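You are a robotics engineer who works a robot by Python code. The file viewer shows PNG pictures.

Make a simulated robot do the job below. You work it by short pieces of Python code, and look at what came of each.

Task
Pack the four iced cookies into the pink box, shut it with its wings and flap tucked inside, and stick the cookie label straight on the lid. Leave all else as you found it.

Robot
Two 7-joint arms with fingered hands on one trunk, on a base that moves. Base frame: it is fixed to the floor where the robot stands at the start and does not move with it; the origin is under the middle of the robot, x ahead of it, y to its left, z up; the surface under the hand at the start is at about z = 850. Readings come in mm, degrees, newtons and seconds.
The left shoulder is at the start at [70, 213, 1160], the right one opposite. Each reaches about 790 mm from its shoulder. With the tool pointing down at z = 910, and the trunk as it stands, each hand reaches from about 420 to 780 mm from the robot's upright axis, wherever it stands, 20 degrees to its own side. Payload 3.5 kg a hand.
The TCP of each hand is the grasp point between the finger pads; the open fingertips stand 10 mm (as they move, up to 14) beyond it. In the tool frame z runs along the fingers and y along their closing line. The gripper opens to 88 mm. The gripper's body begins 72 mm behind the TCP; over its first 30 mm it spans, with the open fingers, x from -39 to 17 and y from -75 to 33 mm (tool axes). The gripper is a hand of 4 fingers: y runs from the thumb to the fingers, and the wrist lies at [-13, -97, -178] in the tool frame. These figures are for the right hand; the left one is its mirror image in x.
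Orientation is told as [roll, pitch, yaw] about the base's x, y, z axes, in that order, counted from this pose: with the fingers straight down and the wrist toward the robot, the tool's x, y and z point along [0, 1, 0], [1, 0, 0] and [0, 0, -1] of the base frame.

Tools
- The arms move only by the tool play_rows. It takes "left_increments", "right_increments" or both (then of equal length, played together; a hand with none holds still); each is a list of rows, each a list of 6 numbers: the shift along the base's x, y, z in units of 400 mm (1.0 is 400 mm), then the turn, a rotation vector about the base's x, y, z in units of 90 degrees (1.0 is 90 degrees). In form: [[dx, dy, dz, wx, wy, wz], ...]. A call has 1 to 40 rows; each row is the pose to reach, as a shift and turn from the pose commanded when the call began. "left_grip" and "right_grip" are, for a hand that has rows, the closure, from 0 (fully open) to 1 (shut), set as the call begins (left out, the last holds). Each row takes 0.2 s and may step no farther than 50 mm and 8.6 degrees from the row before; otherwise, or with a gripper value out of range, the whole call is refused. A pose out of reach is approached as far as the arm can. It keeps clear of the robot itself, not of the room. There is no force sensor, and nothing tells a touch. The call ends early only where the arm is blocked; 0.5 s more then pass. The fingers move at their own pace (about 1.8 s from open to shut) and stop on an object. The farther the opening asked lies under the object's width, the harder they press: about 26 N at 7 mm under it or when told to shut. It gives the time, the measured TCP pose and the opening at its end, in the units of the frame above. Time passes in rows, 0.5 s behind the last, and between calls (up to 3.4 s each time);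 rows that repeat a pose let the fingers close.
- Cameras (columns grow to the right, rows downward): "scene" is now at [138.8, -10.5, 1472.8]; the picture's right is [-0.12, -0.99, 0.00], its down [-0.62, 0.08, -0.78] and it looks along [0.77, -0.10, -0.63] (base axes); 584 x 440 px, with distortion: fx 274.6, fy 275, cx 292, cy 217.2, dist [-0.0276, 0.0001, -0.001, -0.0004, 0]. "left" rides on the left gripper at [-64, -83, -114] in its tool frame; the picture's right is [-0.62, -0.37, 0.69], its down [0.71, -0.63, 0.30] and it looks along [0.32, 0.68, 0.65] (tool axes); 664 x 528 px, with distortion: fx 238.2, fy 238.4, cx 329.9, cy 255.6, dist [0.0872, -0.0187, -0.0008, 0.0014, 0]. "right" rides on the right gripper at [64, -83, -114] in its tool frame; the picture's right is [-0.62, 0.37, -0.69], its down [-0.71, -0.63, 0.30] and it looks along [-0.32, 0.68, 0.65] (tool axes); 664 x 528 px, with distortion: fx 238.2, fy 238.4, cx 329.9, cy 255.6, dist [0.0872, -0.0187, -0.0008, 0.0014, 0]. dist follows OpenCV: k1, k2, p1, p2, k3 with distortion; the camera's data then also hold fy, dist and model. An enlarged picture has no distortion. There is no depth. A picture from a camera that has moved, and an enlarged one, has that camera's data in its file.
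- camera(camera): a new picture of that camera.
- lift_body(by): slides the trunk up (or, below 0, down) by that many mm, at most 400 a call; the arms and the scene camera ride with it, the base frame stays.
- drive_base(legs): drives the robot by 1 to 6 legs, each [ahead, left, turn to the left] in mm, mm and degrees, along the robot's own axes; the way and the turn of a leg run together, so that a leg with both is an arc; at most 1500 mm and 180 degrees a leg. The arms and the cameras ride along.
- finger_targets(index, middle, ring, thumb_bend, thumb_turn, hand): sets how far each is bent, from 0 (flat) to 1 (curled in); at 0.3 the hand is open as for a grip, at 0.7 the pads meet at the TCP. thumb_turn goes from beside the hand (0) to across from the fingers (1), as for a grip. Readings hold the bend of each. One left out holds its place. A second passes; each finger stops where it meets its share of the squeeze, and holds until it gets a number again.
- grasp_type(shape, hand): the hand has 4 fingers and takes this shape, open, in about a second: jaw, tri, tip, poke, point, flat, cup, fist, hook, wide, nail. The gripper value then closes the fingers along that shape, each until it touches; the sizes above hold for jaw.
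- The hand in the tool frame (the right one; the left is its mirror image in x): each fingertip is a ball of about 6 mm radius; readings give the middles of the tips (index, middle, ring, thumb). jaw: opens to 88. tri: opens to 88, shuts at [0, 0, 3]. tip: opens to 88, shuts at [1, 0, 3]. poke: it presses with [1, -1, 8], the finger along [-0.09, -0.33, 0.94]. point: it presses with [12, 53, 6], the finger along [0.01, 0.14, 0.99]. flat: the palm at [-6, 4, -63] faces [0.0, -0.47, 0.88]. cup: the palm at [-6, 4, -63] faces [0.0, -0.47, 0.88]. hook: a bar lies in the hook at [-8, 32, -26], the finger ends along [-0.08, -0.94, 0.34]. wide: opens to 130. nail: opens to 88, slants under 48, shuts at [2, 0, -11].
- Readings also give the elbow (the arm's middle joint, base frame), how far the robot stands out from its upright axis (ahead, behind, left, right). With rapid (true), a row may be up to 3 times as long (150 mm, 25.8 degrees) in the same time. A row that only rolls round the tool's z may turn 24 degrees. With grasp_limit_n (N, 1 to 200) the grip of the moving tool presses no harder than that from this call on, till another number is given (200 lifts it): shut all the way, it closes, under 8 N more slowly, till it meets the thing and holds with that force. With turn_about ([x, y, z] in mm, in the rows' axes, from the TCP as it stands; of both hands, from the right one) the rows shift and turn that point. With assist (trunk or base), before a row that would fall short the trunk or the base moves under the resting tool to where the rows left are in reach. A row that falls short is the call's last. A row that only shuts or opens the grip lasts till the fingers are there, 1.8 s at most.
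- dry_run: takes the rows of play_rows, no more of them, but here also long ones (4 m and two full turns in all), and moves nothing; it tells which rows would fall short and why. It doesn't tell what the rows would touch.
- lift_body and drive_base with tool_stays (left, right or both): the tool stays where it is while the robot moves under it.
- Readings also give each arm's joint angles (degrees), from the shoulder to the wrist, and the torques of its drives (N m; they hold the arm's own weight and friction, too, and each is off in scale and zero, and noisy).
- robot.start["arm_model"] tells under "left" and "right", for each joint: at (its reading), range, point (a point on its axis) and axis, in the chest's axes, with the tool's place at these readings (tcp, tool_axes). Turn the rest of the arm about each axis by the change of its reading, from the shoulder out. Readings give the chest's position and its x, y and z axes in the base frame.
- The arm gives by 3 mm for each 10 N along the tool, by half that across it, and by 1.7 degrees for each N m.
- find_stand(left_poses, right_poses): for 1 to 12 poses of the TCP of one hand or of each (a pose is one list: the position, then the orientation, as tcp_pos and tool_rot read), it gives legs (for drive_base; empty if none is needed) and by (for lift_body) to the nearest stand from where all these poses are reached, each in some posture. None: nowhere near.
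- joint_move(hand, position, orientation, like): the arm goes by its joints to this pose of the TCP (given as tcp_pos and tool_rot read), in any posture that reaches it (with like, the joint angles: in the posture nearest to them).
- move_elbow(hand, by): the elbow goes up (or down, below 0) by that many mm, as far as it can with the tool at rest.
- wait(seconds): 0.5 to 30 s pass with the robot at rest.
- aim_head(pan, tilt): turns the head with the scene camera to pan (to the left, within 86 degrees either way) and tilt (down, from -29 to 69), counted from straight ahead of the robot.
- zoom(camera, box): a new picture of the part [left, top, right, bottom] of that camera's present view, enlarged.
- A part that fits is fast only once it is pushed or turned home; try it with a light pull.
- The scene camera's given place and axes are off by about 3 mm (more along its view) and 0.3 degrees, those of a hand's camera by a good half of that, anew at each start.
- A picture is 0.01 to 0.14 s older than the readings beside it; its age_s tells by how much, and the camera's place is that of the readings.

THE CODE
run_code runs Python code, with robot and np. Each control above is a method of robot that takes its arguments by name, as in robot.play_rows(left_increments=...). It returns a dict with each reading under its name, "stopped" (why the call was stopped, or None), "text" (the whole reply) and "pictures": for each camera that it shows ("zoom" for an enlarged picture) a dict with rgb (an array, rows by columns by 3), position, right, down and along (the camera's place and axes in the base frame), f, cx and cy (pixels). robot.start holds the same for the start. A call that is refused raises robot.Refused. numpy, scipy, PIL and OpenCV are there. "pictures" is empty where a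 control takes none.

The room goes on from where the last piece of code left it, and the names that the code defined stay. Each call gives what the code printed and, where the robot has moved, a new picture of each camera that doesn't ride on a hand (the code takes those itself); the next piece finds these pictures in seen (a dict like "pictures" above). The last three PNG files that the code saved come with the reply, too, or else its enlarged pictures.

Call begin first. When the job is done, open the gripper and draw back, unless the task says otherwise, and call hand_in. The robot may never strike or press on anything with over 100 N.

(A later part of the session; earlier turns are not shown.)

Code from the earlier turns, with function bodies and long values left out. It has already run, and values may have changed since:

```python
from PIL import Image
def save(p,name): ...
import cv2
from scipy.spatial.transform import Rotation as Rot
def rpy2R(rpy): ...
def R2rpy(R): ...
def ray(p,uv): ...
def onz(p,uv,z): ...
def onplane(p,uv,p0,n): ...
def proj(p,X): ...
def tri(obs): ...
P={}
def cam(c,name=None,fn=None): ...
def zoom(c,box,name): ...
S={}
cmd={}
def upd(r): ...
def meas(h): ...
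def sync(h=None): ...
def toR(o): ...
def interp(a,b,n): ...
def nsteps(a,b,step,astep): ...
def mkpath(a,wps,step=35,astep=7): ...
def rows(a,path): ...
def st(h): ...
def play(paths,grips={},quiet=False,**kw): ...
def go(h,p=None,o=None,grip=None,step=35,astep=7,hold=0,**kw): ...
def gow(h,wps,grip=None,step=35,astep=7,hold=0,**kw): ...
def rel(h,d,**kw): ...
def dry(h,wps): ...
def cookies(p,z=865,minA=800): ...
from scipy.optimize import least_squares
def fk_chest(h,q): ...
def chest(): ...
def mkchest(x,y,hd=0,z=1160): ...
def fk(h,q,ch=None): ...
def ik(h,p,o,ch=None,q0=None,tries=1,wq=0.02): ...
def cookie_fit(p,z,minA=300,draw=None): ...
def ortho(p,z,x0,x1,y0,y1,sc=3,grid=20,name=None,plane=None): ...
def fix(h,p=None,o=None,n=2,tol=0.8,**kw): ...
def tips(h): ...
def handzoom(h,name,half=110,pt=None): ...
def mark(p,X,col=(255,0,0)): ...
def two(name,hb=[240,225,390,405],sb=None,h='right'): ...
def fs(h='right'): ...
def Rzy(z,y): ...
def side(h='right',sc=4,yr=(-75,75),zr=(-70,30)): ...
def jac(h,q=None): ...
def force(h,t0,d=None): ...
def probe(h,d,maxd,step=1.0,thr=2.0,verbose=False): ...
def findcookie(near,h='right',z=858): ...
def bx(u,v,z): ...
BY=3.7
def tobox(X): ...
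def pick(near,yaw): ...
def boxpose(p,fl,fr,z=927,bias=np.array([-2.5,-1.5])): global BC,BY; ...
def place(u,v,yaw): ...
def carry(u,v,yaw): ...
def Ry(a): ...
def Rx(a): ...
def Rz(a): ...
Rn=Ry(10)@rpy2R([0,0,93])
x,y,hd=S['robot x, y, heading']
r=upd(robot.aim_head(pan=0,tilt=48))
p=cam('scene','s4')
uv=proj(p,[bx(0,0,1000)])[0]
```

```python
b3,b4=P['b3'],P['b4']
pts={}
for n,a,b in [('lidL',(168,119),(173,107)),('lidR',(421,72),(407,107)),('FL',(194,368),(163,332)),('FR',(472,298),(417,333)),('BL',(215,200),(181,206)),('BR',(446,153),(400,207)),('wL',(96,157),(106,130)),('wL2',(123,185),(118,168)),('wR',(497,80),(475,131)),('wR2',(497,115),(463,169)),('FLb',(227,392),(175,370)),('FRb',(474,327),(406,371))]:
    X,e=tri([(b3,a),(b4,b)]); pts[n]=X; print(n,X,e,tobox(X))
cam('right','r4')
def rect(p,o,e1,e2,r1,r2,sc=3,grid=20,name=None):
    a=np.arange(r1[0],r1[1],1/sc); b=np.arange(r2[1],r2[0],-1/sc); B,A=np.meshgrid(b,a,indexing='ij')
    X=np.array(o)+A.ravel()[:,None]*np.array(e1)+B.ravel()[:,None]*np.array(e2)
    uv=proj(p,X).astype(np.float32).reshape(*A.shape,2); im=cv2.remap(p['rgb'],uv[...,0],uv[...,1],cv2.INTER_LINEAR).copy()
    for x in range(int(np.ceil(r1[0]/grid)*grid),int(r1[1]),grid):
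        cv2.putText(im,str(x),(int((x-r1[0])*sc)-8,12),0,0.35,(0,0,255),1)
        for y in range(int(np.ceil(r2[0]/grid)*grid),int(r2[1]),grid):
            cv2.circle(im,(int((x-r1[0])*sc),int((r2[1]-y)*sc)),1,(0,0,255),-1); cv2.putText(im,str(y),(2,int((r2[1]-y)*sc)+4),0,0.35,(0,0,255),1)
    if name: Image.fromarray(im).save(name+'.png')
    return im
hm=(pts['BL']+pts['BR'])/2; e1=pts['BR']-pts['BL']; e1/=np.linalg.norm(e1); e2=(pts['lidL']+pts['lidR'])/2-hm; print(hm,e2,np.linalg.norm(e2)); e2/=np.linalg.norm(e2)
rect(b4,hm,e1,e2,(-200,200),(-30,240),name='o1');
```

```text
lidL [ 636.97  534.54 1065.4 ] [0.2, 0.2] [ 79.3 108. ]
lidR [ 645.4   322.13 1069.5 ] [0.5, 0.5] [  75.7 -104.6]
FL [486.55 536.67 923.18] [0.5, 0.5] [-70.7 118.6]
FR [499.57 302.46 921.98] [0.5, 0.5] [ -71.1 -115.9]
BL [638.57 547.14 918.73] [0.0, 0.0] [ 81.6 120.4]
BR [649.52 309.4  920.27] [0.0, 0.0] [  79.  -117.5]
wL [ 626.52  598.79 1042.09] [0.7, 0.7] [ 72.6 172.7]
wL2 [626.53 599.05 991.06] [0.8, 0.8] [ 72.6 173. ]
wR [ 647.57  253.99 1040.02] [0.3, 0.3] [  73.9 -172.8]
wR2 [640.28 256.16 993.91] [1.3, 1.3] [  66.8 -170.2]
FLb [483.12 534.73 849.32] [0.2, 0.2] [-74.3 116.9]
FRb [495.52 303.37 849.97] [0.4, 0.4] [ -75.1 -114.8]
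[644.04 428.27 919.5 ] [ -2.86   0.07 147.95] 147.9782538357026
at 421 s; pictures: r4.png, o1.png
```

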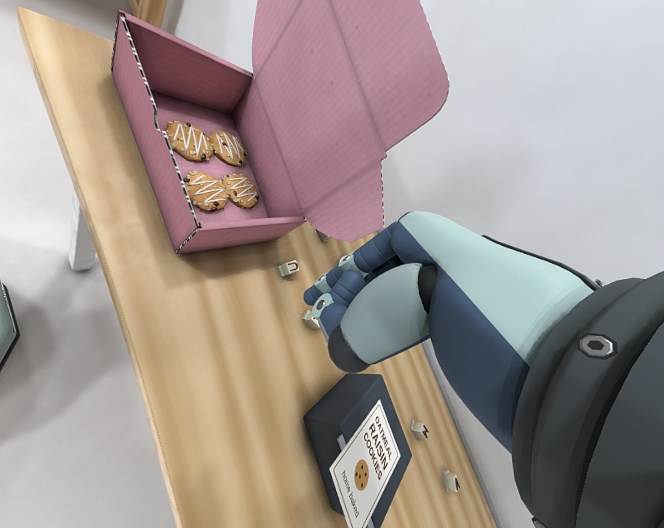

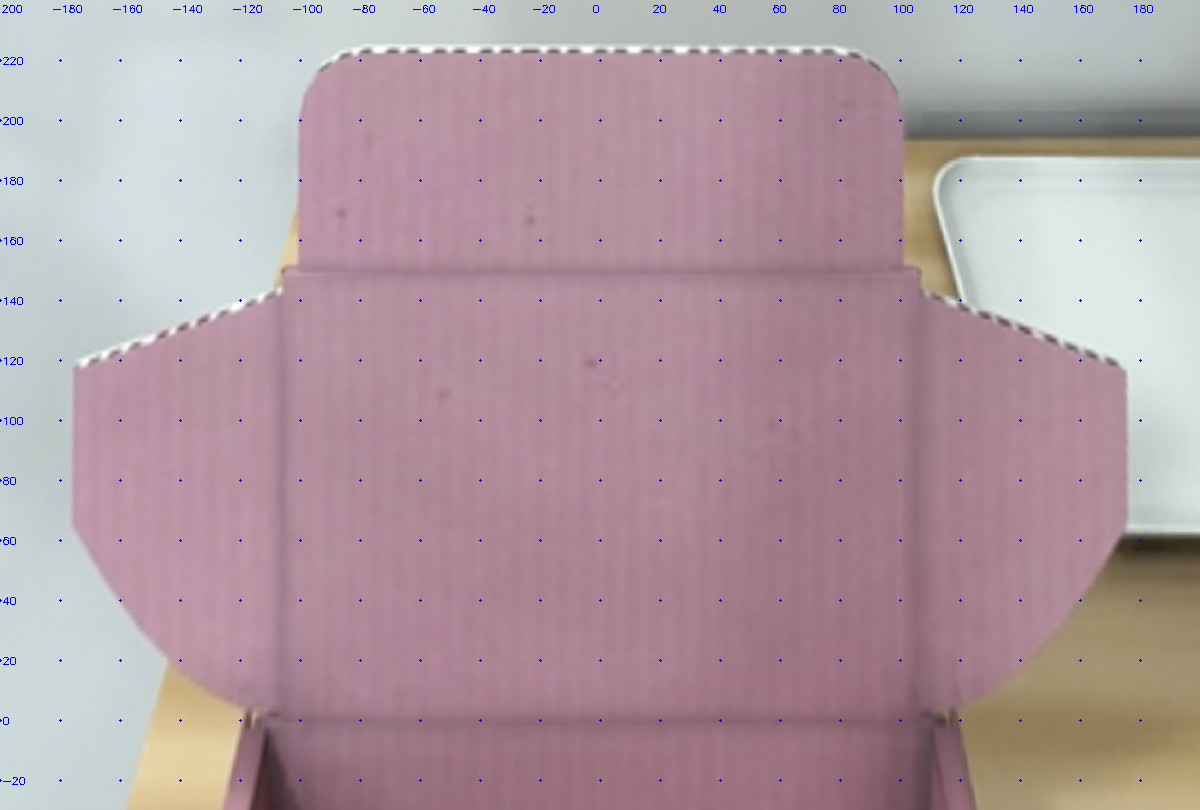

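```python
r4=P['r4']; z4=zoom('right',[100,0,460,280],'r4z')
for n,a,b in [('BR',(305,217),(400,207)),('FR',(194,226),(417,333)),('FRb',(179,252),(406,371)),('lidR',(385,153),(407,107)),('FL',(119,11),(163,332)),('BL',(253,72),(181,206))]:
    X,e=tri([(r4,a),(b4,b)]); print(n,X,e,tobox(X))
for h,sg in (('left',1),('right',-1)):
    for yaw,pitch in ((-30,-15),(-60,-15),(0,-15)):
        for phi in (-20,45,90,140):
            w=55; u_=75-w*np.sin(np.radians(phi)); v_=sg*(106+w*np.cos(np.radians(phi)))
            R=Rz(BY)@rpy2R([0,pitch,sg*yaw]); q,e=ik(h,bx(u_,v_,1020),R,q0=[140,30,40*(1 if h=='left' else 1),110,30,0,0])
            print(h,yaw,pitch,phi,q.round(0),round(e,1))
```

```text
BR [635.25 312.35 937.78] [0.0, 0.0] [  65.  -113.8]
FR [488.91 304.29 935.98] [2.5, 2.5] [ -81.6 -113.5]
FRb [495.08 303.44 851.67] [0.6, 0.6] [ -75.5 -114.7]
lidR [ 636.49  323.06 1077.59] [0.5, 0.5] [  66.8 -103.2]
FL [479.37 533.34 933.12] [1.5, 1.5] [-78.1 115.7]
BL [627.09 542.79 934.6 ] [0.9, 0.9] [ 69.9 116.8]
left -30 -15 -20 [137.  37.  29. 107.   9.   4. -52.] 0.0
left -30 -15 45 [142.  42.  30. 121.  15.  12. -50.] 0.0
left -30 -15 90 [141.  37.  34. 125.  17.  17. -43.] 0.0
left -30 -15 140 [138.  27.  37. 119.  17.  17. -36.] 0.0
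left -60 -15 -20 [130.  37.  27.  90.  -7. -29. -72.] 0.0
left -60 -15 45 [137.  44.  28. 107.   0. -21. -76.] 0.0
left -60 -15 90 [137.  42.  31. 112.   2. -14. -73.] 0.0
left -60 -15 140 [133.  33.  34. 107.  -0. -12. -67.] 0.0
left 0 -15 -20 [139.  22.  33. 112.  34.  21.  -9.] 0.0
left 0 -15 45 [144.  21.  35. 125.  41.  26.   1.] 0.0
left 0 -15 90 [144.  13.  40. 127.  45.  25.  12.] 0.0
left 0 -15 140 [141.   5.  43. 119.  47.  21.  15.] 0.0
right -30 -15 -20 [137.  36.  29. 107.   9.   4. -51.] 0.0
right -30 -15 45 [142.  41.  31. 121.  15.  12. -49.] 0.0
right -30 -15 90 [141.  36.  35. 125.  18.  18. -42.] 0.0
right -30 -15 140 [138.  26.  38. 119.  17.  18. -35.] 0.0
right -60 -15 -20 [130.  37.  28.  90.  -6. -29. -72.] 0.0
right -60 -15 45 [137.  44.  28. 107.   1. -20. -75.] 0.0
right -60 -15 90 [136.  41.  32. 112.   2. -13. -72.] 0.0
right -60 -15 140 [132.  33.  35. 107.  -0. -11. -67.] 0.0
right 0 -15 -20 [139.  21.  33. 112.  35.  21.  -8.] 0.0
right 0 -15 45 [144.  20.  36. 125.  41.  26.   3.] 0.0
right 0 -15 90 [144.  12.  40. 126.  46.  25.  14.] 0.0
right 0 -15 140 [141.   4.  43. 118.  47.  21.  16.] 0.0
at 421 s; pictures: r4z.png
```

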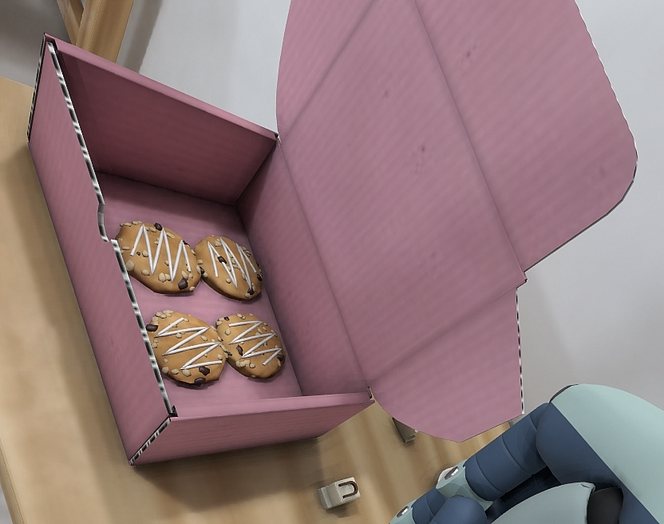

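```python
def tipoff(h,i=0): return np.array(S[h+'_fingertips'][i],float)
def tcp_for(h,tip,R,off=None):
    off=tipoff(h) if off is None else np.array(off,float); return np.array(tip,float)-R@off
fs('right'); fs('left')
R=rpy2R([0,0,33])
assert go('right',tcp_for('right',bx(-30,-113,960),R),R,step=20); fix('right',n=1)
assert go('right',tcp_for('right',bx(-30,-113,945),R),R,step=6)
two('m1',hb=[230,200,410,380])
hit,log=probe('right',[0,0,-1],20,step=1.2,thr=1.8); print(log); print(tips('right')[0], tobox(tips('right')[0]))
two('m2',hb=[230,200,410,380])
rel('right',[0,0,30])
```

```text
w 0.0 [497.1, 202.2, 1058.2] [[2.2, 1.2, 2.9], [-7.3, -2.6, -39.1], [-21.0, -6.7, -45.8], [5.2, -1.8, -35.8]] [5.4, -5.93, 4.25, -2.74, -0.73, 0.22, 0.07]
w 0.1 [458.4, 739.6, 1110.0] [[-2.1, -0.2, 1.8], [7.3, -3.8, -38.6], [20.3, -5.2, -45.9], [-5.1, -2.2, -34.2]] [6.33, -6.98, 6.05, -4.62, -0.14, 0.34, 0.03]
right pos [540.  305.4 964.3] rot [-0.2  0.  32.9] w 0.0 err [-0.6  0.2  1.4] q [136  34  41 128  32  13 -35]
right pos [539.5 304.6 962.3] rot [-0.2  0.  32.9] w 0.0 err [-1.1 -0.6 -0.6] q [136  35  41 128  32  13 -36]
right pos [540.4 304.4 946.3] rot [ 0.3 -0.1 32.9] w 0.0 err [-0.2 -0.8 -1.6] q [133  35  40 128  30  16 -37]
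[(1.2, 946.9, -0.5), (2.4, 944.9, -0.2), (3.6, 943.9, -1.1), (4.8, 942.1, -0.1), (6.0, 940.2, -0.8), (7.2, 940.4, 2.0)]
[538.49 305.91 937.11] [ -32.  -114.7]
right pos [541.1 304.3 968.6] rot [ 0.2  0.  32.9] w 0.0 err [ 0.5 -0.9 -2.1] q [137  35  41 128  31  12 -35]
at 429 s; pictures: scene, m1.png, m2.png
```

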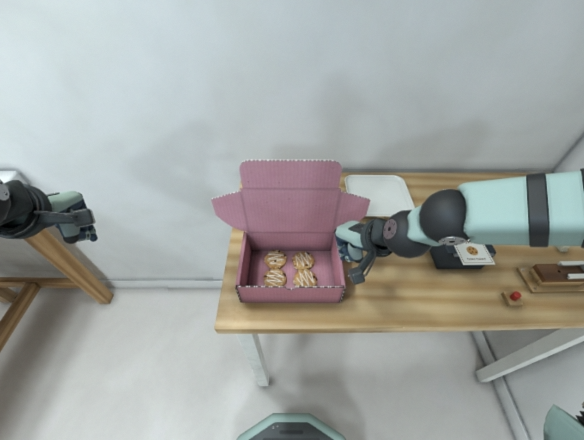

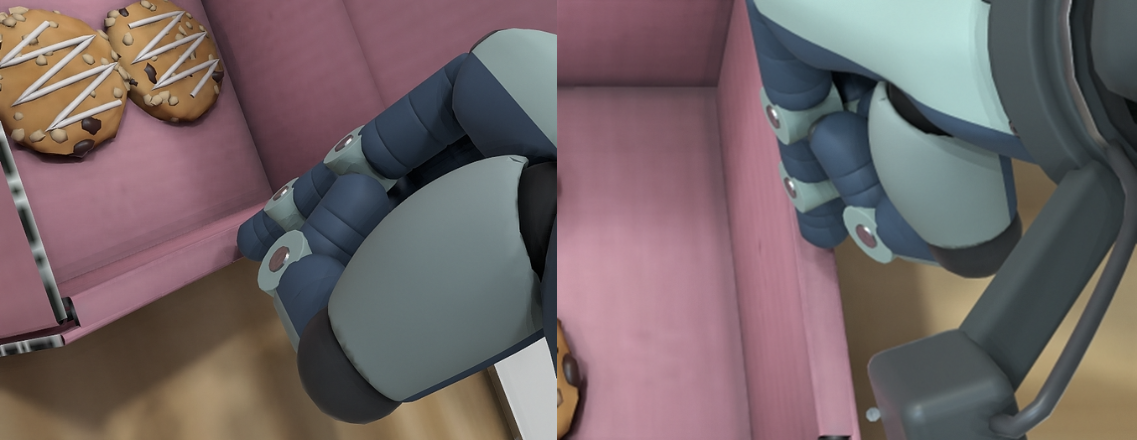

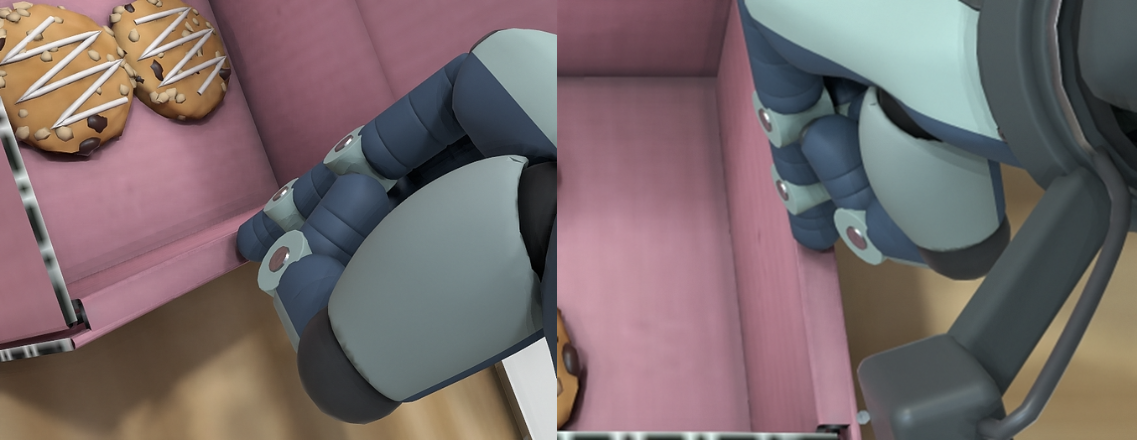

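```python
RR=Rz(BY)@rpy2R([0,-15,30]); RL=Rz(BY)@rpy2R([0,-15,-30])
assert go('right',bx(-20,-190,1090),RR,step=20)
dry('left',[(bx(-20,190,1090),RL)])
assert go('left',bx(-20,190,1090),RL,step=20)
cam('right','r5'); cam('left','l5')
```

```text
right pos [ 553.5  232.1 1089.7] rot [  0.1 -14.8  33.3] w 0.0 err [-1.3  0.7 -0.3] q [156  63  42 131  40   2 -51]
every row is in reach
left fingertips at the last pose, as now bent (base frame): [[533.0, 608.0, 1087.0], [525.0, 623.0, 1126.0], [527.0, 637.0, 1132.0], [522.0, 610.0, 1121.0]]
left pos [ 533.6  611.5 1089.4] rot [ -0.1 -15.3 -27. ] w 0.1 err [ 0.5  0.7 -0.6] q [146  67  55 130  46   2 -54]
at 433 s; pictures: scene, r5.png, l5.png
```

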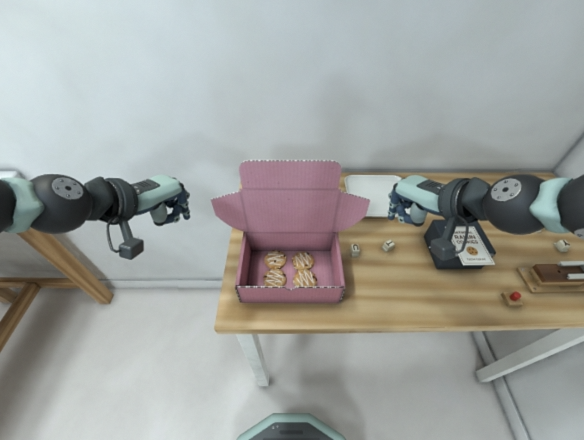

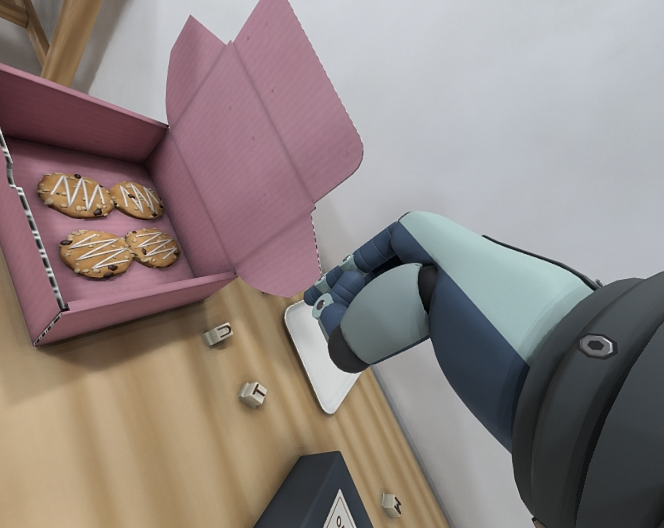

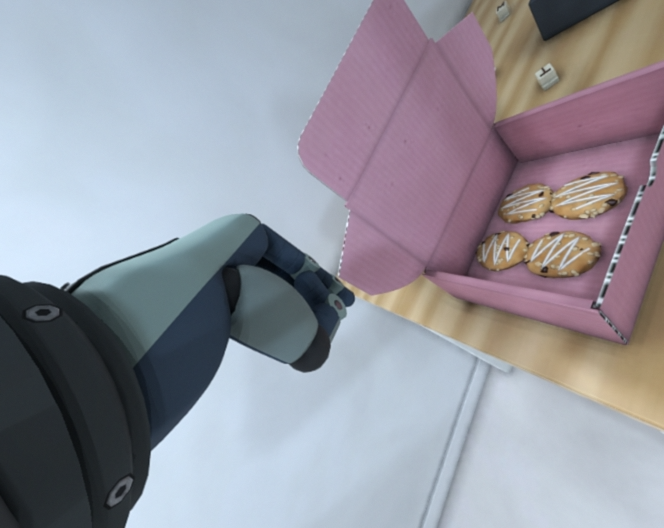

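```python
r5,l5=P['r5'],P['l5']
for n,a,b in [('lidR',(316,205),(429,38)),('lidL',(233,41),(346,202)),('wR',(320,281),(471,14)),('wL',(191,15),(337,276)),('BR',(237,275),(492,124)),('BL',(168,125),(426,271))]:
    X,e=tri([(r5,a),(l5,b)]); print(n,X,e,tobox(X))
for p,q,z in [(r5,(60,311),930),(r5,(37,346),850),(l5,(597,310),930),(l5,(626,344),850)]: print(tobox(onz(p,q,z)))
HU=73.;HZ=930.;LL=149.;WV=106.
def lidf(th):
    t=np.radians(th); return np.array([-np.cos(t),0,np.sin(t)]), np.array([-np.sin(t),0,-np.cos(t)])  # along lid, inward normal (box frame)
def B(x): return bx(x[0],x[1],x[2])
def lidpt(th,s,v,n=0): a,nn=lidf(th); return np.array([HU,0,HZ])+a*s+nn*n+np.array([0,v,0])
def wingpt(th,sg,phi,s,w,off=0):
    f=np.radians(phi); return lidpt(th,s,sg*(WV+w*np.cos(f)+off*np.sin(f)),w*np.sin(f)-off*np.cos(f))
def flappt(th,psi,l,v,off=0):
    f=np.radians(psi); return lidpt(th,LL+l*np.cos(f)+off*np.sin(f),v,l*np.sin(f)-off*np.cos(f))
WO=[(2,0),(3,10),(20,35),(40,54),(64,70),(118,70),(143,0)]
def model(th,pl,pr,psi):
    L=[]
    L.append([(-76,117,HZ),(75,117,HZ),(75,-117,HZ),(-76,-117,HZ),(-76,117,HZ),(-76,117,850),(-76,-117,850),(-76,-117,HZ)])
    L.append([lidpt(th,0,WV),lidpt(th,LL,WV),lidpt(th,LL,-WV),lidpt(th,0,-WV)])
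    L.append([wingpt(th,1,pl,s,w) for s,w in WO]); L.append([wingpt(th,-1,pr,s,w) for s,w in WO])
    L.append([flappt(th,psi,l,v) for l,v in [(0,100),(54,100),(68,94),(74,80),(74,-80),(68,-94),(54,-100),(0,-100)]])
    return [np.array([B(x) for x in l]) for l in L]
def overlay(p,state,name=None):
    im=p['rgb'].copy()
    for l in model(*state):
        D=np.vstack([np.linspace(a,b,8) for a,b in zip(l[:-1],l[1:])])
        ok=((D-p['position'])@p['along'])>30; uv=proj(p,D)
        for i in range(len(uv)-1):
            if ok[i] and ok[i+1] and np.abs(uv[i:i+2]).max()<1200: cv2.line(im,tuple(np.round(uv[i]).astype(int)),tuple(np.round(uv[i+1]).astype(int)),(0,255,0),1)
    if name: Image.fromarray(im).save(name+'.png')
    return im
BC=np.array([561.5,421,0]);BY=3.2
overlay(r5,(90,3,3,0),'o1');overlay(l5,(90,3,3,0),'o2');overlay(b4,(90,3,3,0),'o3');
```

```text
lidR [ 639.54  323.06 1079.28] [2.1, 2.1] [  69.9 -103.3]
lidL [ 627.    527.4  1079.27] [1.2, 1.2] [ 69.  101.4]
wR [ 643.58  251.89 1043.95] [3.4, 3.4] [  69.8 -174.6]
wL [ 623.46  598.24 1047.46] [2.6, 2.6] [ 69.5 172.3]
BR [640.75 310.74 934.1 ] [3.5, 3.5] [  70.4 -115.7]
BL [623.99 537.02 936.72] [1.0, 1.0] [ 66.5 111.2]
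[ -81.9 -114. ]
[ -79.  -115.8]
[-75.1 114.1]
[-74.3 113.8]
at 433 s; pictures: o1.png, o2.png, o3.png
```

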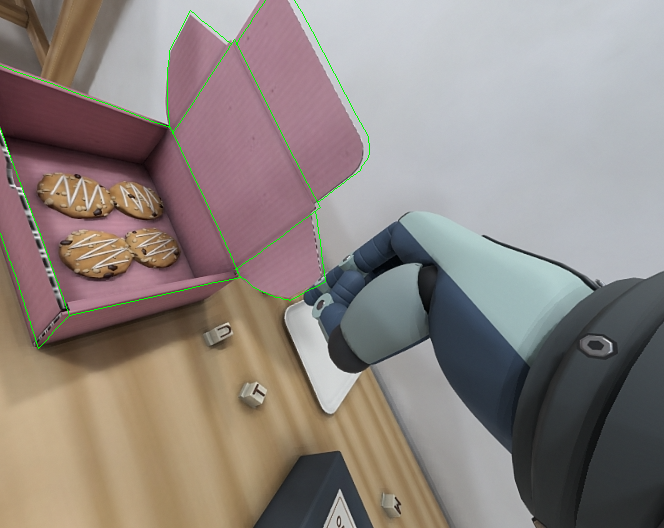

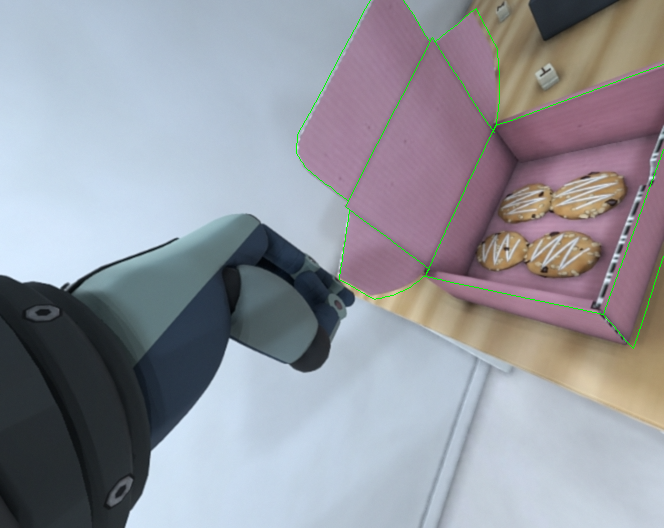

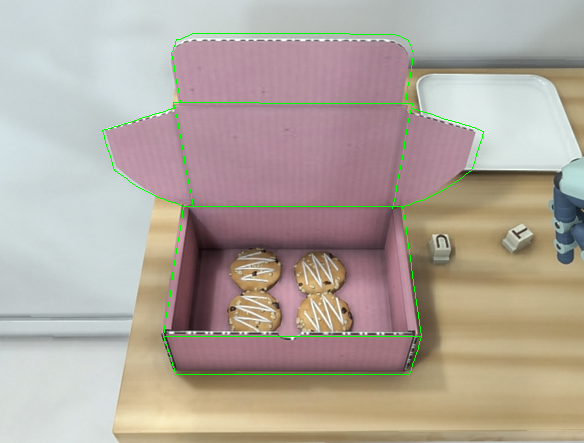

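```python
WV=104.
WO=[(2,0),(3,10),(20,35),(40,53),(63,68),(117,68),(141,0)]
def model(th,pl,pr,psi):
    L=[]
    L.append([(-75,115,HZ),(75,115,HZ),(75,-115,HZ),(-75,-115,HZ),(-75,115,HZ),(-75,115,850),(-75,-115,850),(-75,-115,HZ)])
    L.append([lidpt(th,0,WV),lidpt(th,LL,WV),lidpt(th,LL,-WV),lidpt(th,0,-WV)])
    L.append([wingpt(th,1,pl,s,w) for s,w in WO]); L.append([wingpt(th,-1,pr,s,w) for s,w in WO])
    L.append([flappt(th,psi,l,v) for l,v in [(0,99),(51,99),(65,93),(71,79),(71,-79),(65,-93),(51,-99),(0,-99)]])
    return [np.array([B(x) for x in l]) for l in L]
upd(robot.grasp_type(shape='point',hand='right')); upd(robot.grasp_type(shape='point',hand='left'))
go('right',hold=4,quiet=True); fs('right'); fs('left')
SG={'left':1,'right':-1}
def wingpose(h,phi,th=90,s=95,w=50,off=8):
    yaw=np.interp(phi,[-10,90],[85,50]); R=Rz(BY)@rpy2R([0,-45,-SG[h]*yaw])
    return tcp_for(h,B(wingpt(th,SG[h],phi,s,w,off)),R),R
for h in SG:
    p,R=wingpose(h,-15); out=Rz(BY)@np.array([0,SG[h]*60,0])
    dry(h,[(p+out+[-100,0,30],R),(p+out,R),(p,R)]+[wingpose(h,f) for f in (20,50,90,140)])
    for f in (-15,50,140):
        q,e=ik(h,*wingpose(h,f)); print(h,f,q.round(0),round(e,1),[x.round(0) for x in fk(h,q)[2][3::2]])
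```

```text
w 80.5 [554.5, 233.3, 1090.1] [[10.3, 53.1, -0.3], [-8.3, -6.0, -47.3], [-20.8, -7.4, -53.0], [15.6, 26.0, -21.6]] [6.08, -6.0, 5.25, -2.63, -1.03, 0.29, 0.1]
w 0.1 [534.0, 611.7, 1088.1] [[-10.8, 49.4, 2.7], [7.7, -5.6, -47.4], [20.8, -7.9, -52.6], [-15.6, 25.7, -22.8]] [8.59, -6.35, 7.88, -4.03, -0.78, 0.18, 0.03]
every row is in reach
left fingertips at the last pose, as now bent (base frame): [[592.0, 493.0, 1024.0], [555.0, 560.0, 1021.0], [561.0, 573.0, 1023.0], [566.0, 515.0, 1026.0]]
left -15 [  82.   45.   80.   55.   -1.  -74. -103.] 0.0 [array([ 351.,  809., 1125.]), array([ 637.,  808., 1049.])]
left 50 [101.  68.  51. 101. -18. -32. -96.] 0.0 [array([ 254.,  880., 1168.]), array([ 501.,  778., 1049.])]
left 140 [ 101.   64.   50.  121.  -21.    3. -101.] 0.0 [array([ 270.,  873., 1169.]), array([ 451.,  678., 1049.])]
every row is in reach
right fingertips at the last pose, as now bent (base frame): [[599.0, 353.0, 1024.0], [569.0, 281.0, 1016.0], [577.0, 269.0, 1018.0], [575.0, 327.0, 1020.0]]
right -15 [ 82.  45.  78.  55.  -7. -73. -99.] 0.1 [array([ 397.,    7., 1123.]), array([ 679.,   44., 1045.])]
right 50 [106.  65.  42. 101. -25. -30. -94.] 0.0 [array([ 317.,  -69., 1179.]), array([ 541.,   59., 1045.])]
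right 140 [ 106.   61.   41.  121.  -27.    5. -100.] 0.0 [array([ 335.,  -56., 1182.]), array([ 480.,  153., 1045.])]
at 439 s; pictures: scene
```

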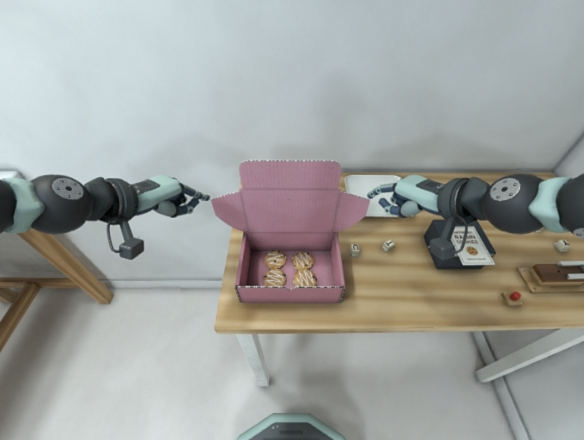

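```python
def path2(wl,wr,step=25,astep=5):
    a={'left':cmd['left'],'right':cmd['right']}; out={'left':[],'right':[]}
    for l,r in zip(wl,wr):
        b={h:(a[h][0] if x[0] is None else np.array(x[0],float), a[h][1] if x[1] is None else toR(x[1])) for h,x in (('left',l),('right',r))}
        n=max(nsteps(a[h],b[h],step,astep) for h in a)
        for h in a: out[h]+=interp(a[h],b[h],n)
        a=b
    return out
def go2(wl,wr,step=25,astep=5,grips={},**kw): return play(path2(wl,wr,step,astep),grips,**kw)
def fix2():
    t={h:cmd[h] for h in SG}; sync(); go2([t['left']],[t['right']])
W={}
for h in SG:
    p,R=wingpose(h,-15); out=Rz(BY)@np.array([0,SG[h]*50,0]); W[h]=[(p+out+[-110,0,30],R),(p+out,R)]
assert go2(W['left'],W['right'])
fs('left');fs('right'); fix2()
def boxview(name='bz',half=115):
    p=cam('scene','sc'); uv=proj(p,[bx(0,0,1000)])[0]
    return zoom('scene',[uv[0]-half,uv[1]-half*.8,uv[0]+half,uv[1]+half*.8],name)
assert go2([wingpose('left',-15)],[wingpose('right',-15)],step=10)
boxview(); cam('right','r6'); cam('left','l6');
```

```text
left pos [650.6 662.7 990.5] rot [ -0.1 -45.1 -81.9] w 0.1 err [ 1.3 -1.4 -1.5] q [ 79  45  79  44 -22 -84 -86]
right pos [674.6 187.6 984.3] rot [  0.  -45.1  88.3] w 80.5 err [-0.7 -1.1 -2.9] q [ 78  45  78  43 -28 -84 -82]
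w 0.1 [650.6, 662.7, 990.5] [[-10.8, 49.4, 2.7], [7.7, -5.6, -47.4], [20.8, -7.9, -52.6], [-15.6, 25.7, -22.8]] [16.48, 1.37, 6.13, -0.9, -0.7, 0.1, 0.08]
w 80.5 [674.6, 187.6, 984.3] [[10.3, 53.1, -0.3], [-8.3, -6.0, -47.3], [-20.8, -7.4, -53.0], [15.6, 26.0, -21.6]] [13.32, 1.46, 4.57, -0.83, -0.79, 0.03, 0.08]
left pos [649.  664.4 992.6] rot [ -0.1 -45.1 -81.9] w 0.1 err [-0.3  0.3  0.6] q [ 80  45  79  44 -22 -84 -86]
right pos [675.7 189.5 987.2] rot [  0.  -45.1  88.3] w 80.5 err [ 0.4  0.8 -0. ] q [ 79  44  77  44 -28 -83 -81]
left pos [651.8 614.5 991.8] rot [ -0.2 -45.3 -81.5] w 0.1 err [-0.3  0.3 -0.2] q [ 83  45  72  55 -24 -73 -85]
right pos [672.9 239.7 989. ] rot [  0.  -45.1  88.3] w 80.5 err [0.4 1.1 1.8] q [ 83  44  69  54 -31 -72 -80]
at 446 s; pictures: scene, bz.png, r6.png, l6.png
```

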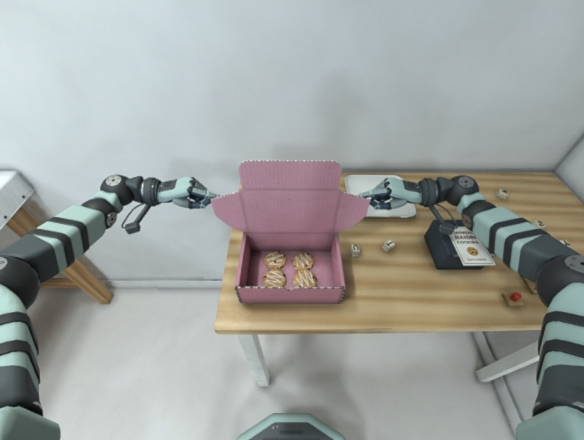

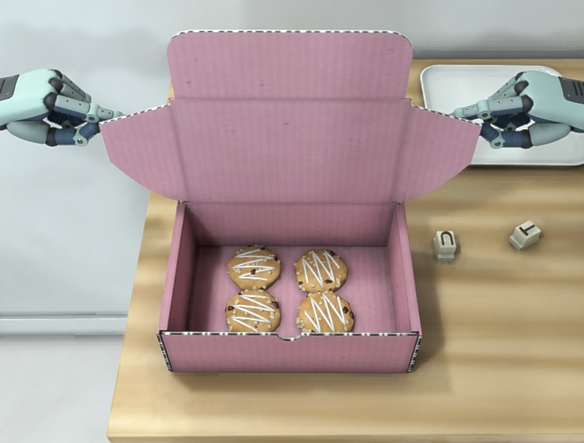

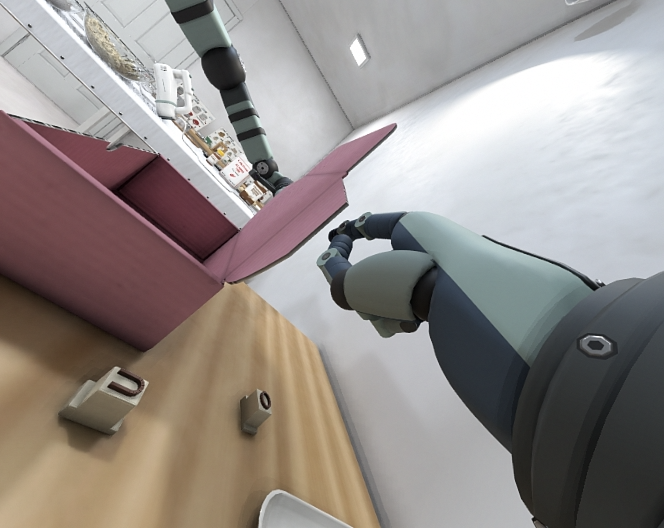

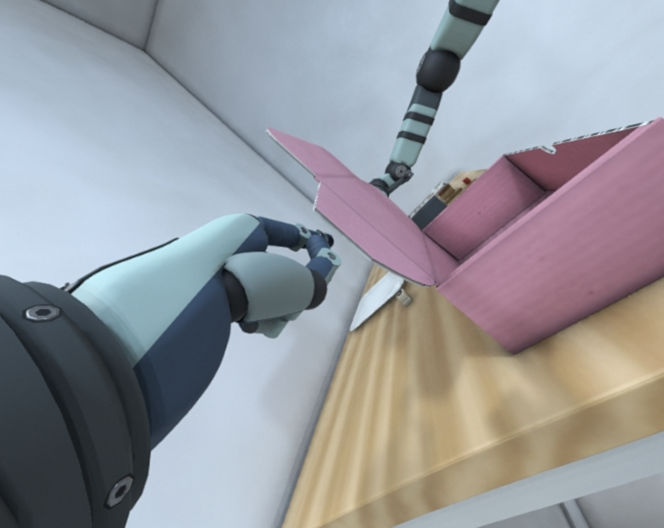

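```python
def three(name='m1',state=None,half=115):
    p=robot.camera(camera='scene')['pictures']['scene']; uv=proj(p,[bx(0,0,985)])[0]
    a=robot.zoom(camera='scene',box=[int(x) for x in [uv[0]-half,uv[1]-half*.8,uv[0]+half,uv[1]+half*.8]])['pictures']['zoom']
    l=robot.camera(camera='left')['pictures']['left']; r=robot.camera(camera='right')['pictures']['right']
    P['S'],P['L'],P['R']=a,l,r
    for n,x in (('S',a),('L',l),('R',r)):
        Image.fromarray(overlay(x,state) if state else x['rgb']).save(name+n+'.png')
def sweep(f0,f1,df=5,**kw):
    fs_=np.linspace(f0,f1,int(np.ceil(abs(f1-f0)/df))+1)[1:]
    return go2([wingpose('left',f,**kw) for f in fs_],[wingpose('right',f,**kw) for f in fs_])
TL=np.array(S['left_joint torques']);TR=np.array(S['right_joint torques'])
sweep(-15,28); print(force('left',TL),force('right',TR))
three(state=(90,30,30,0))
```

```text
left pos [604.9 613.  992.5] rot [ -0.4 -45.2 -68.3] w 80.6 err [-1.2 -1.1  0.5] q [ 95  63  59  88 -19 -46 -94]
right pos [627.3 234.4 989.7] rot [  0.1 -45.1  75. ] w 0.1 err [0.6 0.6 2.5] q [100  60  48  88 -28 -45 -89]
[-1.35  3.92  0.01] [-0.28 -4.26  0.25]
at 448 s; pictures: scene, m1S.png, m1L.png, m1R.png
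```

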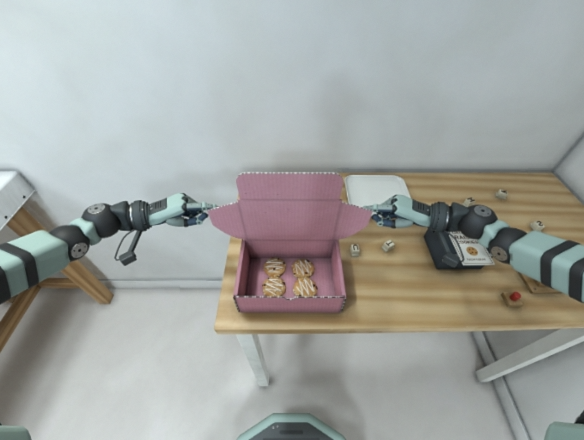

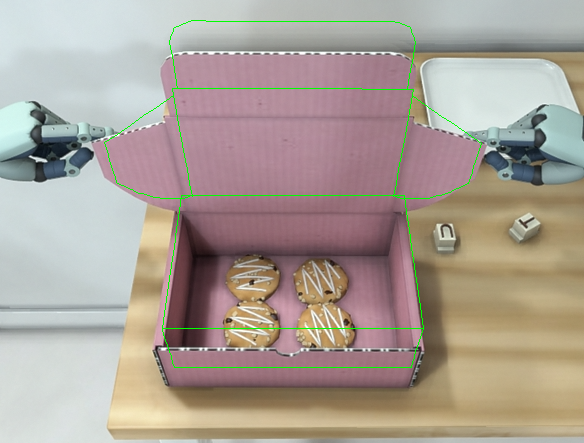

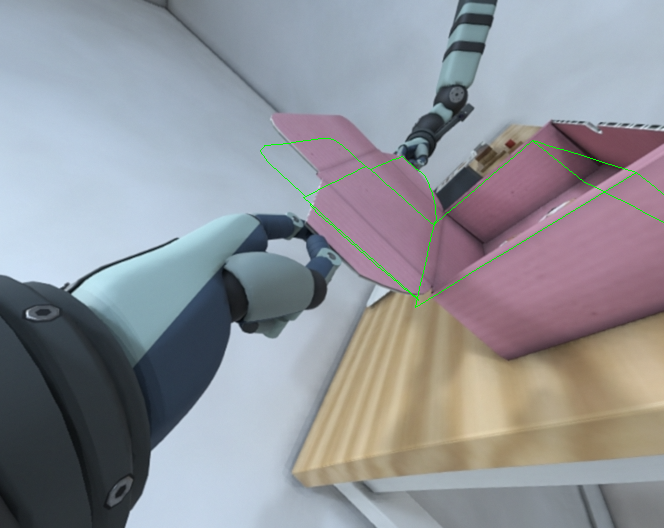

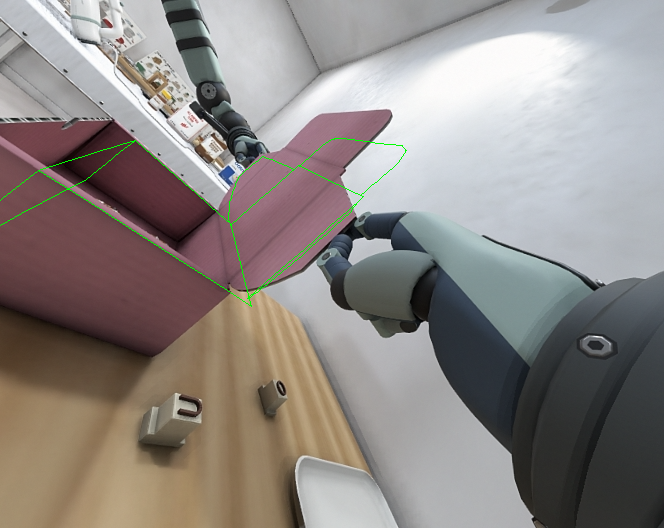

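```python
W={}
for h in SG:
    p,R=wingpose(h,0); out=Rz(BY)@np.array([0,SG[h]*60,0]); W[h]=[(p,R),(p+out,R)]
assert go2(W['left'],W['right'],step=10)
three()
```

```text
left pos [633.2 678.  985.8] rot [  0.  -45.  -78.1] w 80.6 err [-0.2  0.7 -1. ] q [ 81  52  73  55 -25 -77 -86]
right pos [663.  174.7 989.1] rot [  0.1 -45.1  84.9] w 0.1 err [0.4 1.5 1.8] q [ 81  51  72  52 -34 -77 -78]
at 451 s; pictures: scene, m1S.png, m1L.png, m1R.png
```

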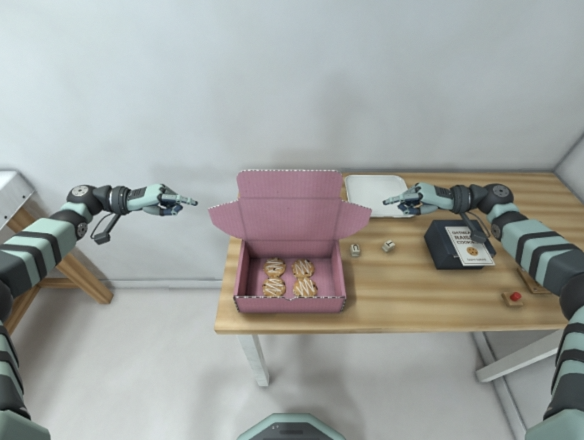

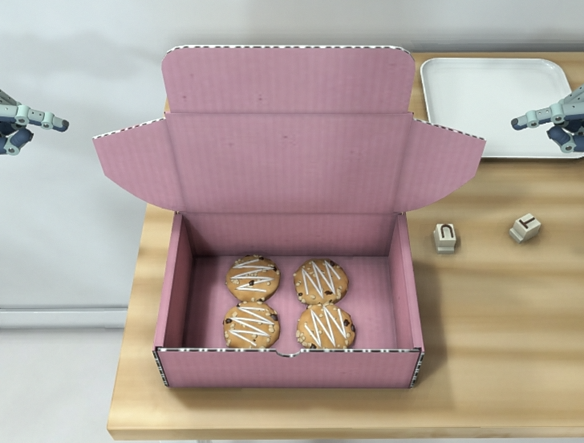

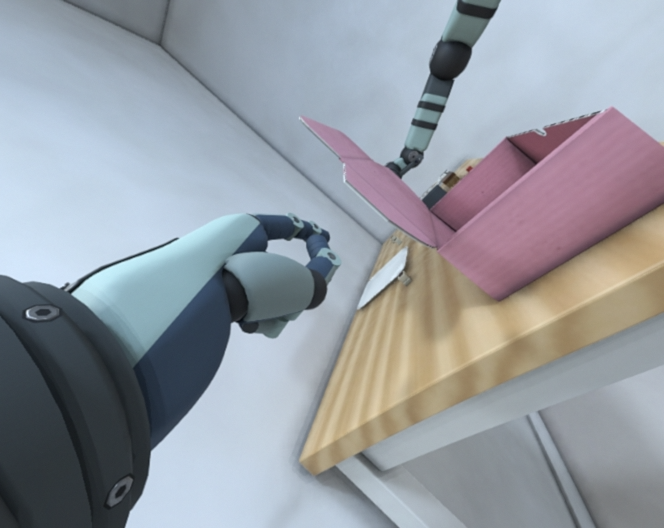

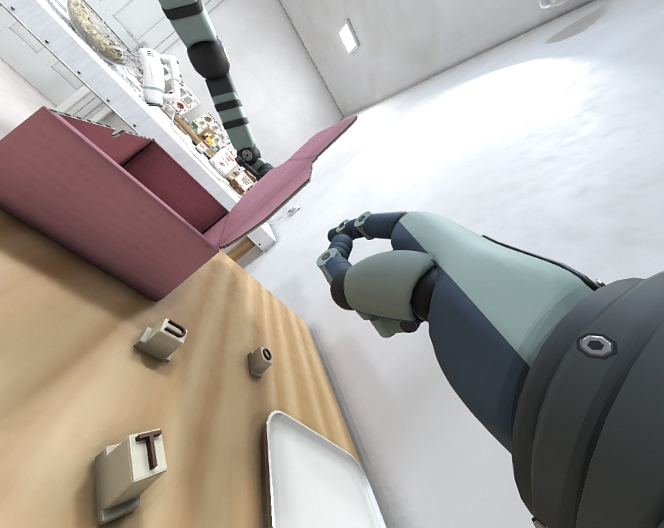

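```python
CAL={c:np.zeros(6) for c in ('scene','left','right')}
def corr(p,c,x=None):
    x=CAL[c] if x is None else x
    A=np.stack([p['right'],p['down'],p['along']],1); q=dict(p); q['position']=np.array(p['position'])+A@x[:3]
    A2=A@Rot.from_rotvec(np.radians(x[3:])).as_matrix(); q['right'],q['down'],q['along']=A2.T; return q
DIM=dict(hw=115.,fu=-75.,WV=104.,LL=149.,ww=68.,ws=117.,ws2=63.,fl=71.,HZ=930.,bu=75.)
def mpt(n,s,D=None):
    D=D or DIM; cx,cy,by,th,pl,pr,psi=s; a,nn=lidf(th); H=np.array([HU,0,D['HZ']]); V=np.array([0,1.,0])
    sg=1 if 'L' in n else -1; ph=np.radians(pl if sg>0 else pr)
    if n in('FL','FR'): x=np.array([D['fu'],sg*D['hw'],D['HZ']])
    elif n in('FLb','FRb'): x=np.array([D['fu'],sg*D['hw'],850])
    elif n in('BL','BR'): x=np.array([D['bu'],sg*D['hw'],D['HZ']])
    elif n in('BLb','BRb'): x=np.array([D['bu'],sg*D['hw'],850])
    elif n in('lidL','lidR'): x=H+a*D['LL']+V*sg*D['WV']
    elif n in('wL','wR','wL2','wR2'): x=H+a*(D['ws2'] if n[-1]=='2' else D['ws'])+V*sg*(D['WV']+D['ww']*np.cos(ph))+nn*D['ww']*np.sin(ph)
    elif n in('fL','fR','fM'):
        f=np.radians(psi); x=H+a*(D['LL']+D['fl']*np.cos(f))+nn*D['fl']*np.sin(f)+V*(0 if n=='fM' else sg*79)
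    return Rz(by)@x+np.array([cx,cy,0])
obsA=[('scene',b4,dict(lidL=(173,107),lidR=(407,107),FL=(163,332),FR=(417,333),BL=(181,206),BR=(400,207),wL=(106,130),wL2=(118,168),wR=(475,131),wR2=(463,169),FLb=(175,370),FRb=(406,371),fM=(290,41))),
 ('scene',P['b3'],dict(lidL=(168,119),lidR=(421,72),FL=(194,368),FR=(472,298),BL=(215,200),BR=(446,153),wL=(96,157),wL2=(123,185),wR=(497,80),wR2=(497,115),FLb=(227,392),FRb=(474,327))),
 ('right',r5,dict(lidR=(316,205),lidL=(233,41),wR=(320,281),wL=(191,15),BR=(237,275),BL=(168,125),FR=(60,311),FRb=(37,346))),
 ('left',l5,dict(lidR=(429,38),lidL=(346,202),wR=(471,14),wL=(337,276),BR=(492,124),BL=(426,271),FL=(597,310),FLb=(626,344))),
 ('right',P['r4z'],dict(FL=(45,34),FR=(170,419),FRb=(132,463),BR=(373,398),BL=(277,135),lidR=(526,279),wR=(523,413),wR2=(460,441))),
 ('right',P['r6'],dict(BRb=(143,351),BR=(226,283),wR=(348,205),wR2=(298,247),FR=(3,112))),
 ('left',P['l6'],dict(BLb=(514,353),BL=(438,286),wL=(315,208),FL=(660,118)))]
keys=list(DIM); d0=np.array([DIM[k] for k in keys]); dsig=np.array([4,4,4,4,4,4,6,5,.7,4])
def resid(x,show=False):
    s=x[:7]; D=dict(zip(keys,x[7:7+len(keys)])); C={c:x[7+len(keys)+6*i:][:6] for i,c in enumerate(CAL)}; r=[]
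    for c,p,o in obsA:
        q=corr(p,c,C[c])
        for n,uv in o.items():
            X=mpt(n,s,D); oo,d=ray(q,uv); e=np.cross(d,X-oo); r+=list(e/1.5)
            if show: print(c,n,round(np.linalg.norm(e),1),end=' | ')
    r+=list((x[7:7+len(keys)]-d0)/dsig)
    r+=list(C['scene']/[3,3,6,.3,.3,.3])+list(C['left']/[1.7,1.7,3,.17,.17,.17])+list(C['right']/[1.7,1.7,3,.17,.17,.17])
    return np.array(r)
sol=least_squares(resid,np.r_[561.5,421,3.2,90,3,3,0,d0,np.zeros(18)],loss='soft_l1'); x=sol.x
resid(x,True); print(); print(x[:7],dict(zip(keys,x[7:17].round(1)))); print(x[17:].reshape(3,6))
```

```text
scene lidL 2.1 | scene lidR 1.1 | scene FL 0.6 | scene FR 0.7 | scene BL 1.3 | scene BR 0.9 | scene wL 1.0 | scene wL2 1.6 | scene wR 0.9 | scene wR2 1.6 | scene FLb 0.6 | scene FRb 1.2 | scene fM 0.1 | scene lidL 0.8 | scene lidR 0.1 | scene FL 1.6 | scene FR 1.6 | scene BL 1.3 | scene BR 1.5 | scene wL 1.0 | scene wL2 0.5 | scene wR 0.1 | scene wR2 4.4 | scene FLb 0.9 | scene FRb 0.8 | right lidR 1.1 | right lidL 1.3 | right wR 3.2 | right wL 0.5 | right BR 1.1 | right BL 0.2 | right FR 2.8 | right FRb 0.9 | left lidR 1.6 | left lidL 1.6 | left wR 0.3 | left wL 2.5 | left BR 2.3 | left BL 4.5 | left FL 1.1 | left FLb 0.7 | right FL 0.9 | right FR 1.4 | right FRb 1.6 | right BR 1.4 | right BL 1.4 | right lidR 1.3 | right wR 1.1 | right wR2 0.8 | right BRb 1.4 | right BR 2.4 | right wR 0.7 | right wR2 7.4 | right FR 1.6 | left BLb 1.0 | left BL 1.4 | left wL 0.5 | left FL 1.9 | 
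[558.1  420.65   3.12  90.9   -0.43  -0.86   1.03] {'hw': np.float64(116.0), 'fu': np.float64(-72.2), 'WV': np.float64(104.0), 'LL': np.float64(145.2), 'ww': np.float64(69.0), 'ws': np.float64(112.6), 'ws2': np.float64(63.0), 'fl': np.float64(71.0), 'HZ': np.float64(930.1), 'bu': np.float64(75.8)}
[[ 1.62  0.13 -3.96 -0.09  0.06 -0.09]
 [ 2.9   2.03  0.18 -0.06  0.17  0.07]
 [-0.69  1.24  2.93  0.02 -0.03 -0.13]]
at 451 s; pictures: none, as the robot has not moved
```

```python
DIM=dict(zip(keys,map(float,x[7:17])))
for i,c in enumerate(CAL): CAL[c]=x[17+6*i:][:6].copy()
LL=DIM['LL']; WV=DIM['WV']
WO=[(2,0),(3,10),(20,35),(40,54),(62,69),(113,69),(138,0)]
def model(th,pl,pr,psi):
    L=[]; f=DIM['fu']; hw=DIM['hw']
    L.append([(f,hw,HZ),(76,hw,HZ),(76,-hw,HZ),(f,-hw,HZ),(f,hw,HZ),(f,hw,850),(f,-hw,850),(f,-hw,HZ)])
    L.append([lidpt(th,0,WV),lidpt(th,LL,WV),lidpt(th,LL,-WV),lidpt(th,0,-WV)])
    L.append([wingpt(th,1,pl,s,w) for s,w in WO]); L.append([wingpt(th,-1,pr,s,w) for s,w in WO])
    L.append([flappt(th,psi,l,v) for l,v in [(0,99),(51,99),(65,93),(71,79),(71,-79),(65,-93),(51,-99),(0,-99)]])
    return [np.array([B(x) for x in l]) for l in L]
def cam(c,name=None,fn=None):
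    p=corr(robot.camera(camera=c)['pictures'][c],c)
    if name: P[name]=p
    save(p,(fn or name or c)+'.png'); return p
def zoom(c,box,name,sv=True):
    p=corr(robot.zoom(camera=c,box=[int(round(b)) for b in box])['pictures']['zoom'],c); P[name]=p
    if sv: save(p,name+'.png')
    return p
def three(name='m1',state=None,half=115,zc=985):
    p=robot.camera(camera='scene')['pictures']['scene']; uv=proj(p,[bx(0,0,zc)])[0]
    a=zoom('scene',[uv[0]-half,uv[1]-half*.8,uv[0]+half,uv[1]+half*.8],'S',False)
    P['L']=corr(robot.camera(camera='left')['pictures']['left'],'left'); P['R']=corr(robot.camera(camera='right')['pictures']['right'],'right')
    for n in 'SLR': Image.fromarray(overlay(P[n],state) if state else P[n]['rgb']).save(name+n+'.png')
ST=np.array([558.1,420.65,3.12,90.9,0,0,1.])
def fitstate(obs,s0=None,apply=True):
    global ST,BC,BY
    s0=ST.copy() if s0 is None else np.array(s0,float)
    def f(s):
        r=[]
        for pn,o in obs.items():
            for n,uv in o.items():
                oo,d=ray(P[pn],uv); r+=list(np.cross(d,mpt(n,s)-oo))
        return np.r_[r,(s-s0)*0.01]
    so=least_squares(f,s0,loss='soft_l1',f_scale=2); e=np.linalg.norm(so.fun[:-7].reshape(-1,3),axis=1)
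    print('state x,y,yaw,lid,wingL,wingR,flap',so.x.round(1),'res',e.round(1))
    if apply: ST=so.x; BC=np.r_[ST[:2],0]; BY=ST[2]
    return so.x
P['S']=corr(P['S'],'scene');P['L']=corr(P['L'],'left');P['R']=corr(P['R'],'right')
fitstate({'S':dict(FL=(153,349),FR=(423,350),FLb=(166,387),FRb=(413,388),lidL=(164,114),lidR=(414,114),wL=(93,138),wR=(486,141),wL2=(106,178),wR2=(473,179),fM=(290,46),BL=(175,211),BR=(406,213)),
 'L':dict(BLb=(499,300),FL=(613,108),wL=(344,181)),'R':dict(BRb=(157,301),FR=(44,108),BR=(220,249),wR=(311,181))})
for h in SG:
    r=upd(robot.finger_targets(index=0.15,middle=0.15,ring=0.15,thumb_bend=0.1,thumb_turn=0.1,hand=h)); print(r[h+'_fingertips'],r[h+'_bend'])
upd(robot.wait(seconds=0.6)); fs('left');fs('right')
three()
```

```text
state x,y,yaw,lid,wingL,wingR,flap [535.3 420.1   3.   89.4  -0.1   0.3  -1.4] res [1.2 1.4 1.2 2.8 1.9 1.1 0.7 0.1 3.2 2.2 0.8 1.7 1.8 0.4 3.3 0.9 1.8 2.2 2.5 1. ]
[[-6.8, 67.0, -6.7], [9.4, 4.4, -21.7], [21.2, -0.4, -26.9], [-54.4, -57.1, -18.0]] [0.15, 0.8, 0.82, 0.18, 0.6]
[[7.5, 62.2, -4.6], [-8.3, -6.5, -41.3], [-22.7, -7.5, -45.3], [22.0, 4.3, -5.4]] [0.2, 0.94, 0.95, 0.8, 0.82]
w 131.4 [633.3, 677.9, 985.8] [[-6.8, 67.0, -6.7], [8.8, 53.5, -1.1], [23.8, 46.2, -4.3], [-86.6, -42.1, -63.2]] [14.69, 0.75, 7.3, -1.11, -0.71, 0.05, 0.05]
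w 63.5 [663.1, 174.8, 989.0] [[7.1, 62.0, -4.9], [-8.5, -4.8, -38.3], [-21.8, -8.2, -42.6], [25.4, -13.1, 0.4]] [12.28, 1.7, 4.87, -0.69, -0.96, 0.1, 0.12]
at 454 s; pictures: scene, m1S.png, m1L.png, m1R.png
```

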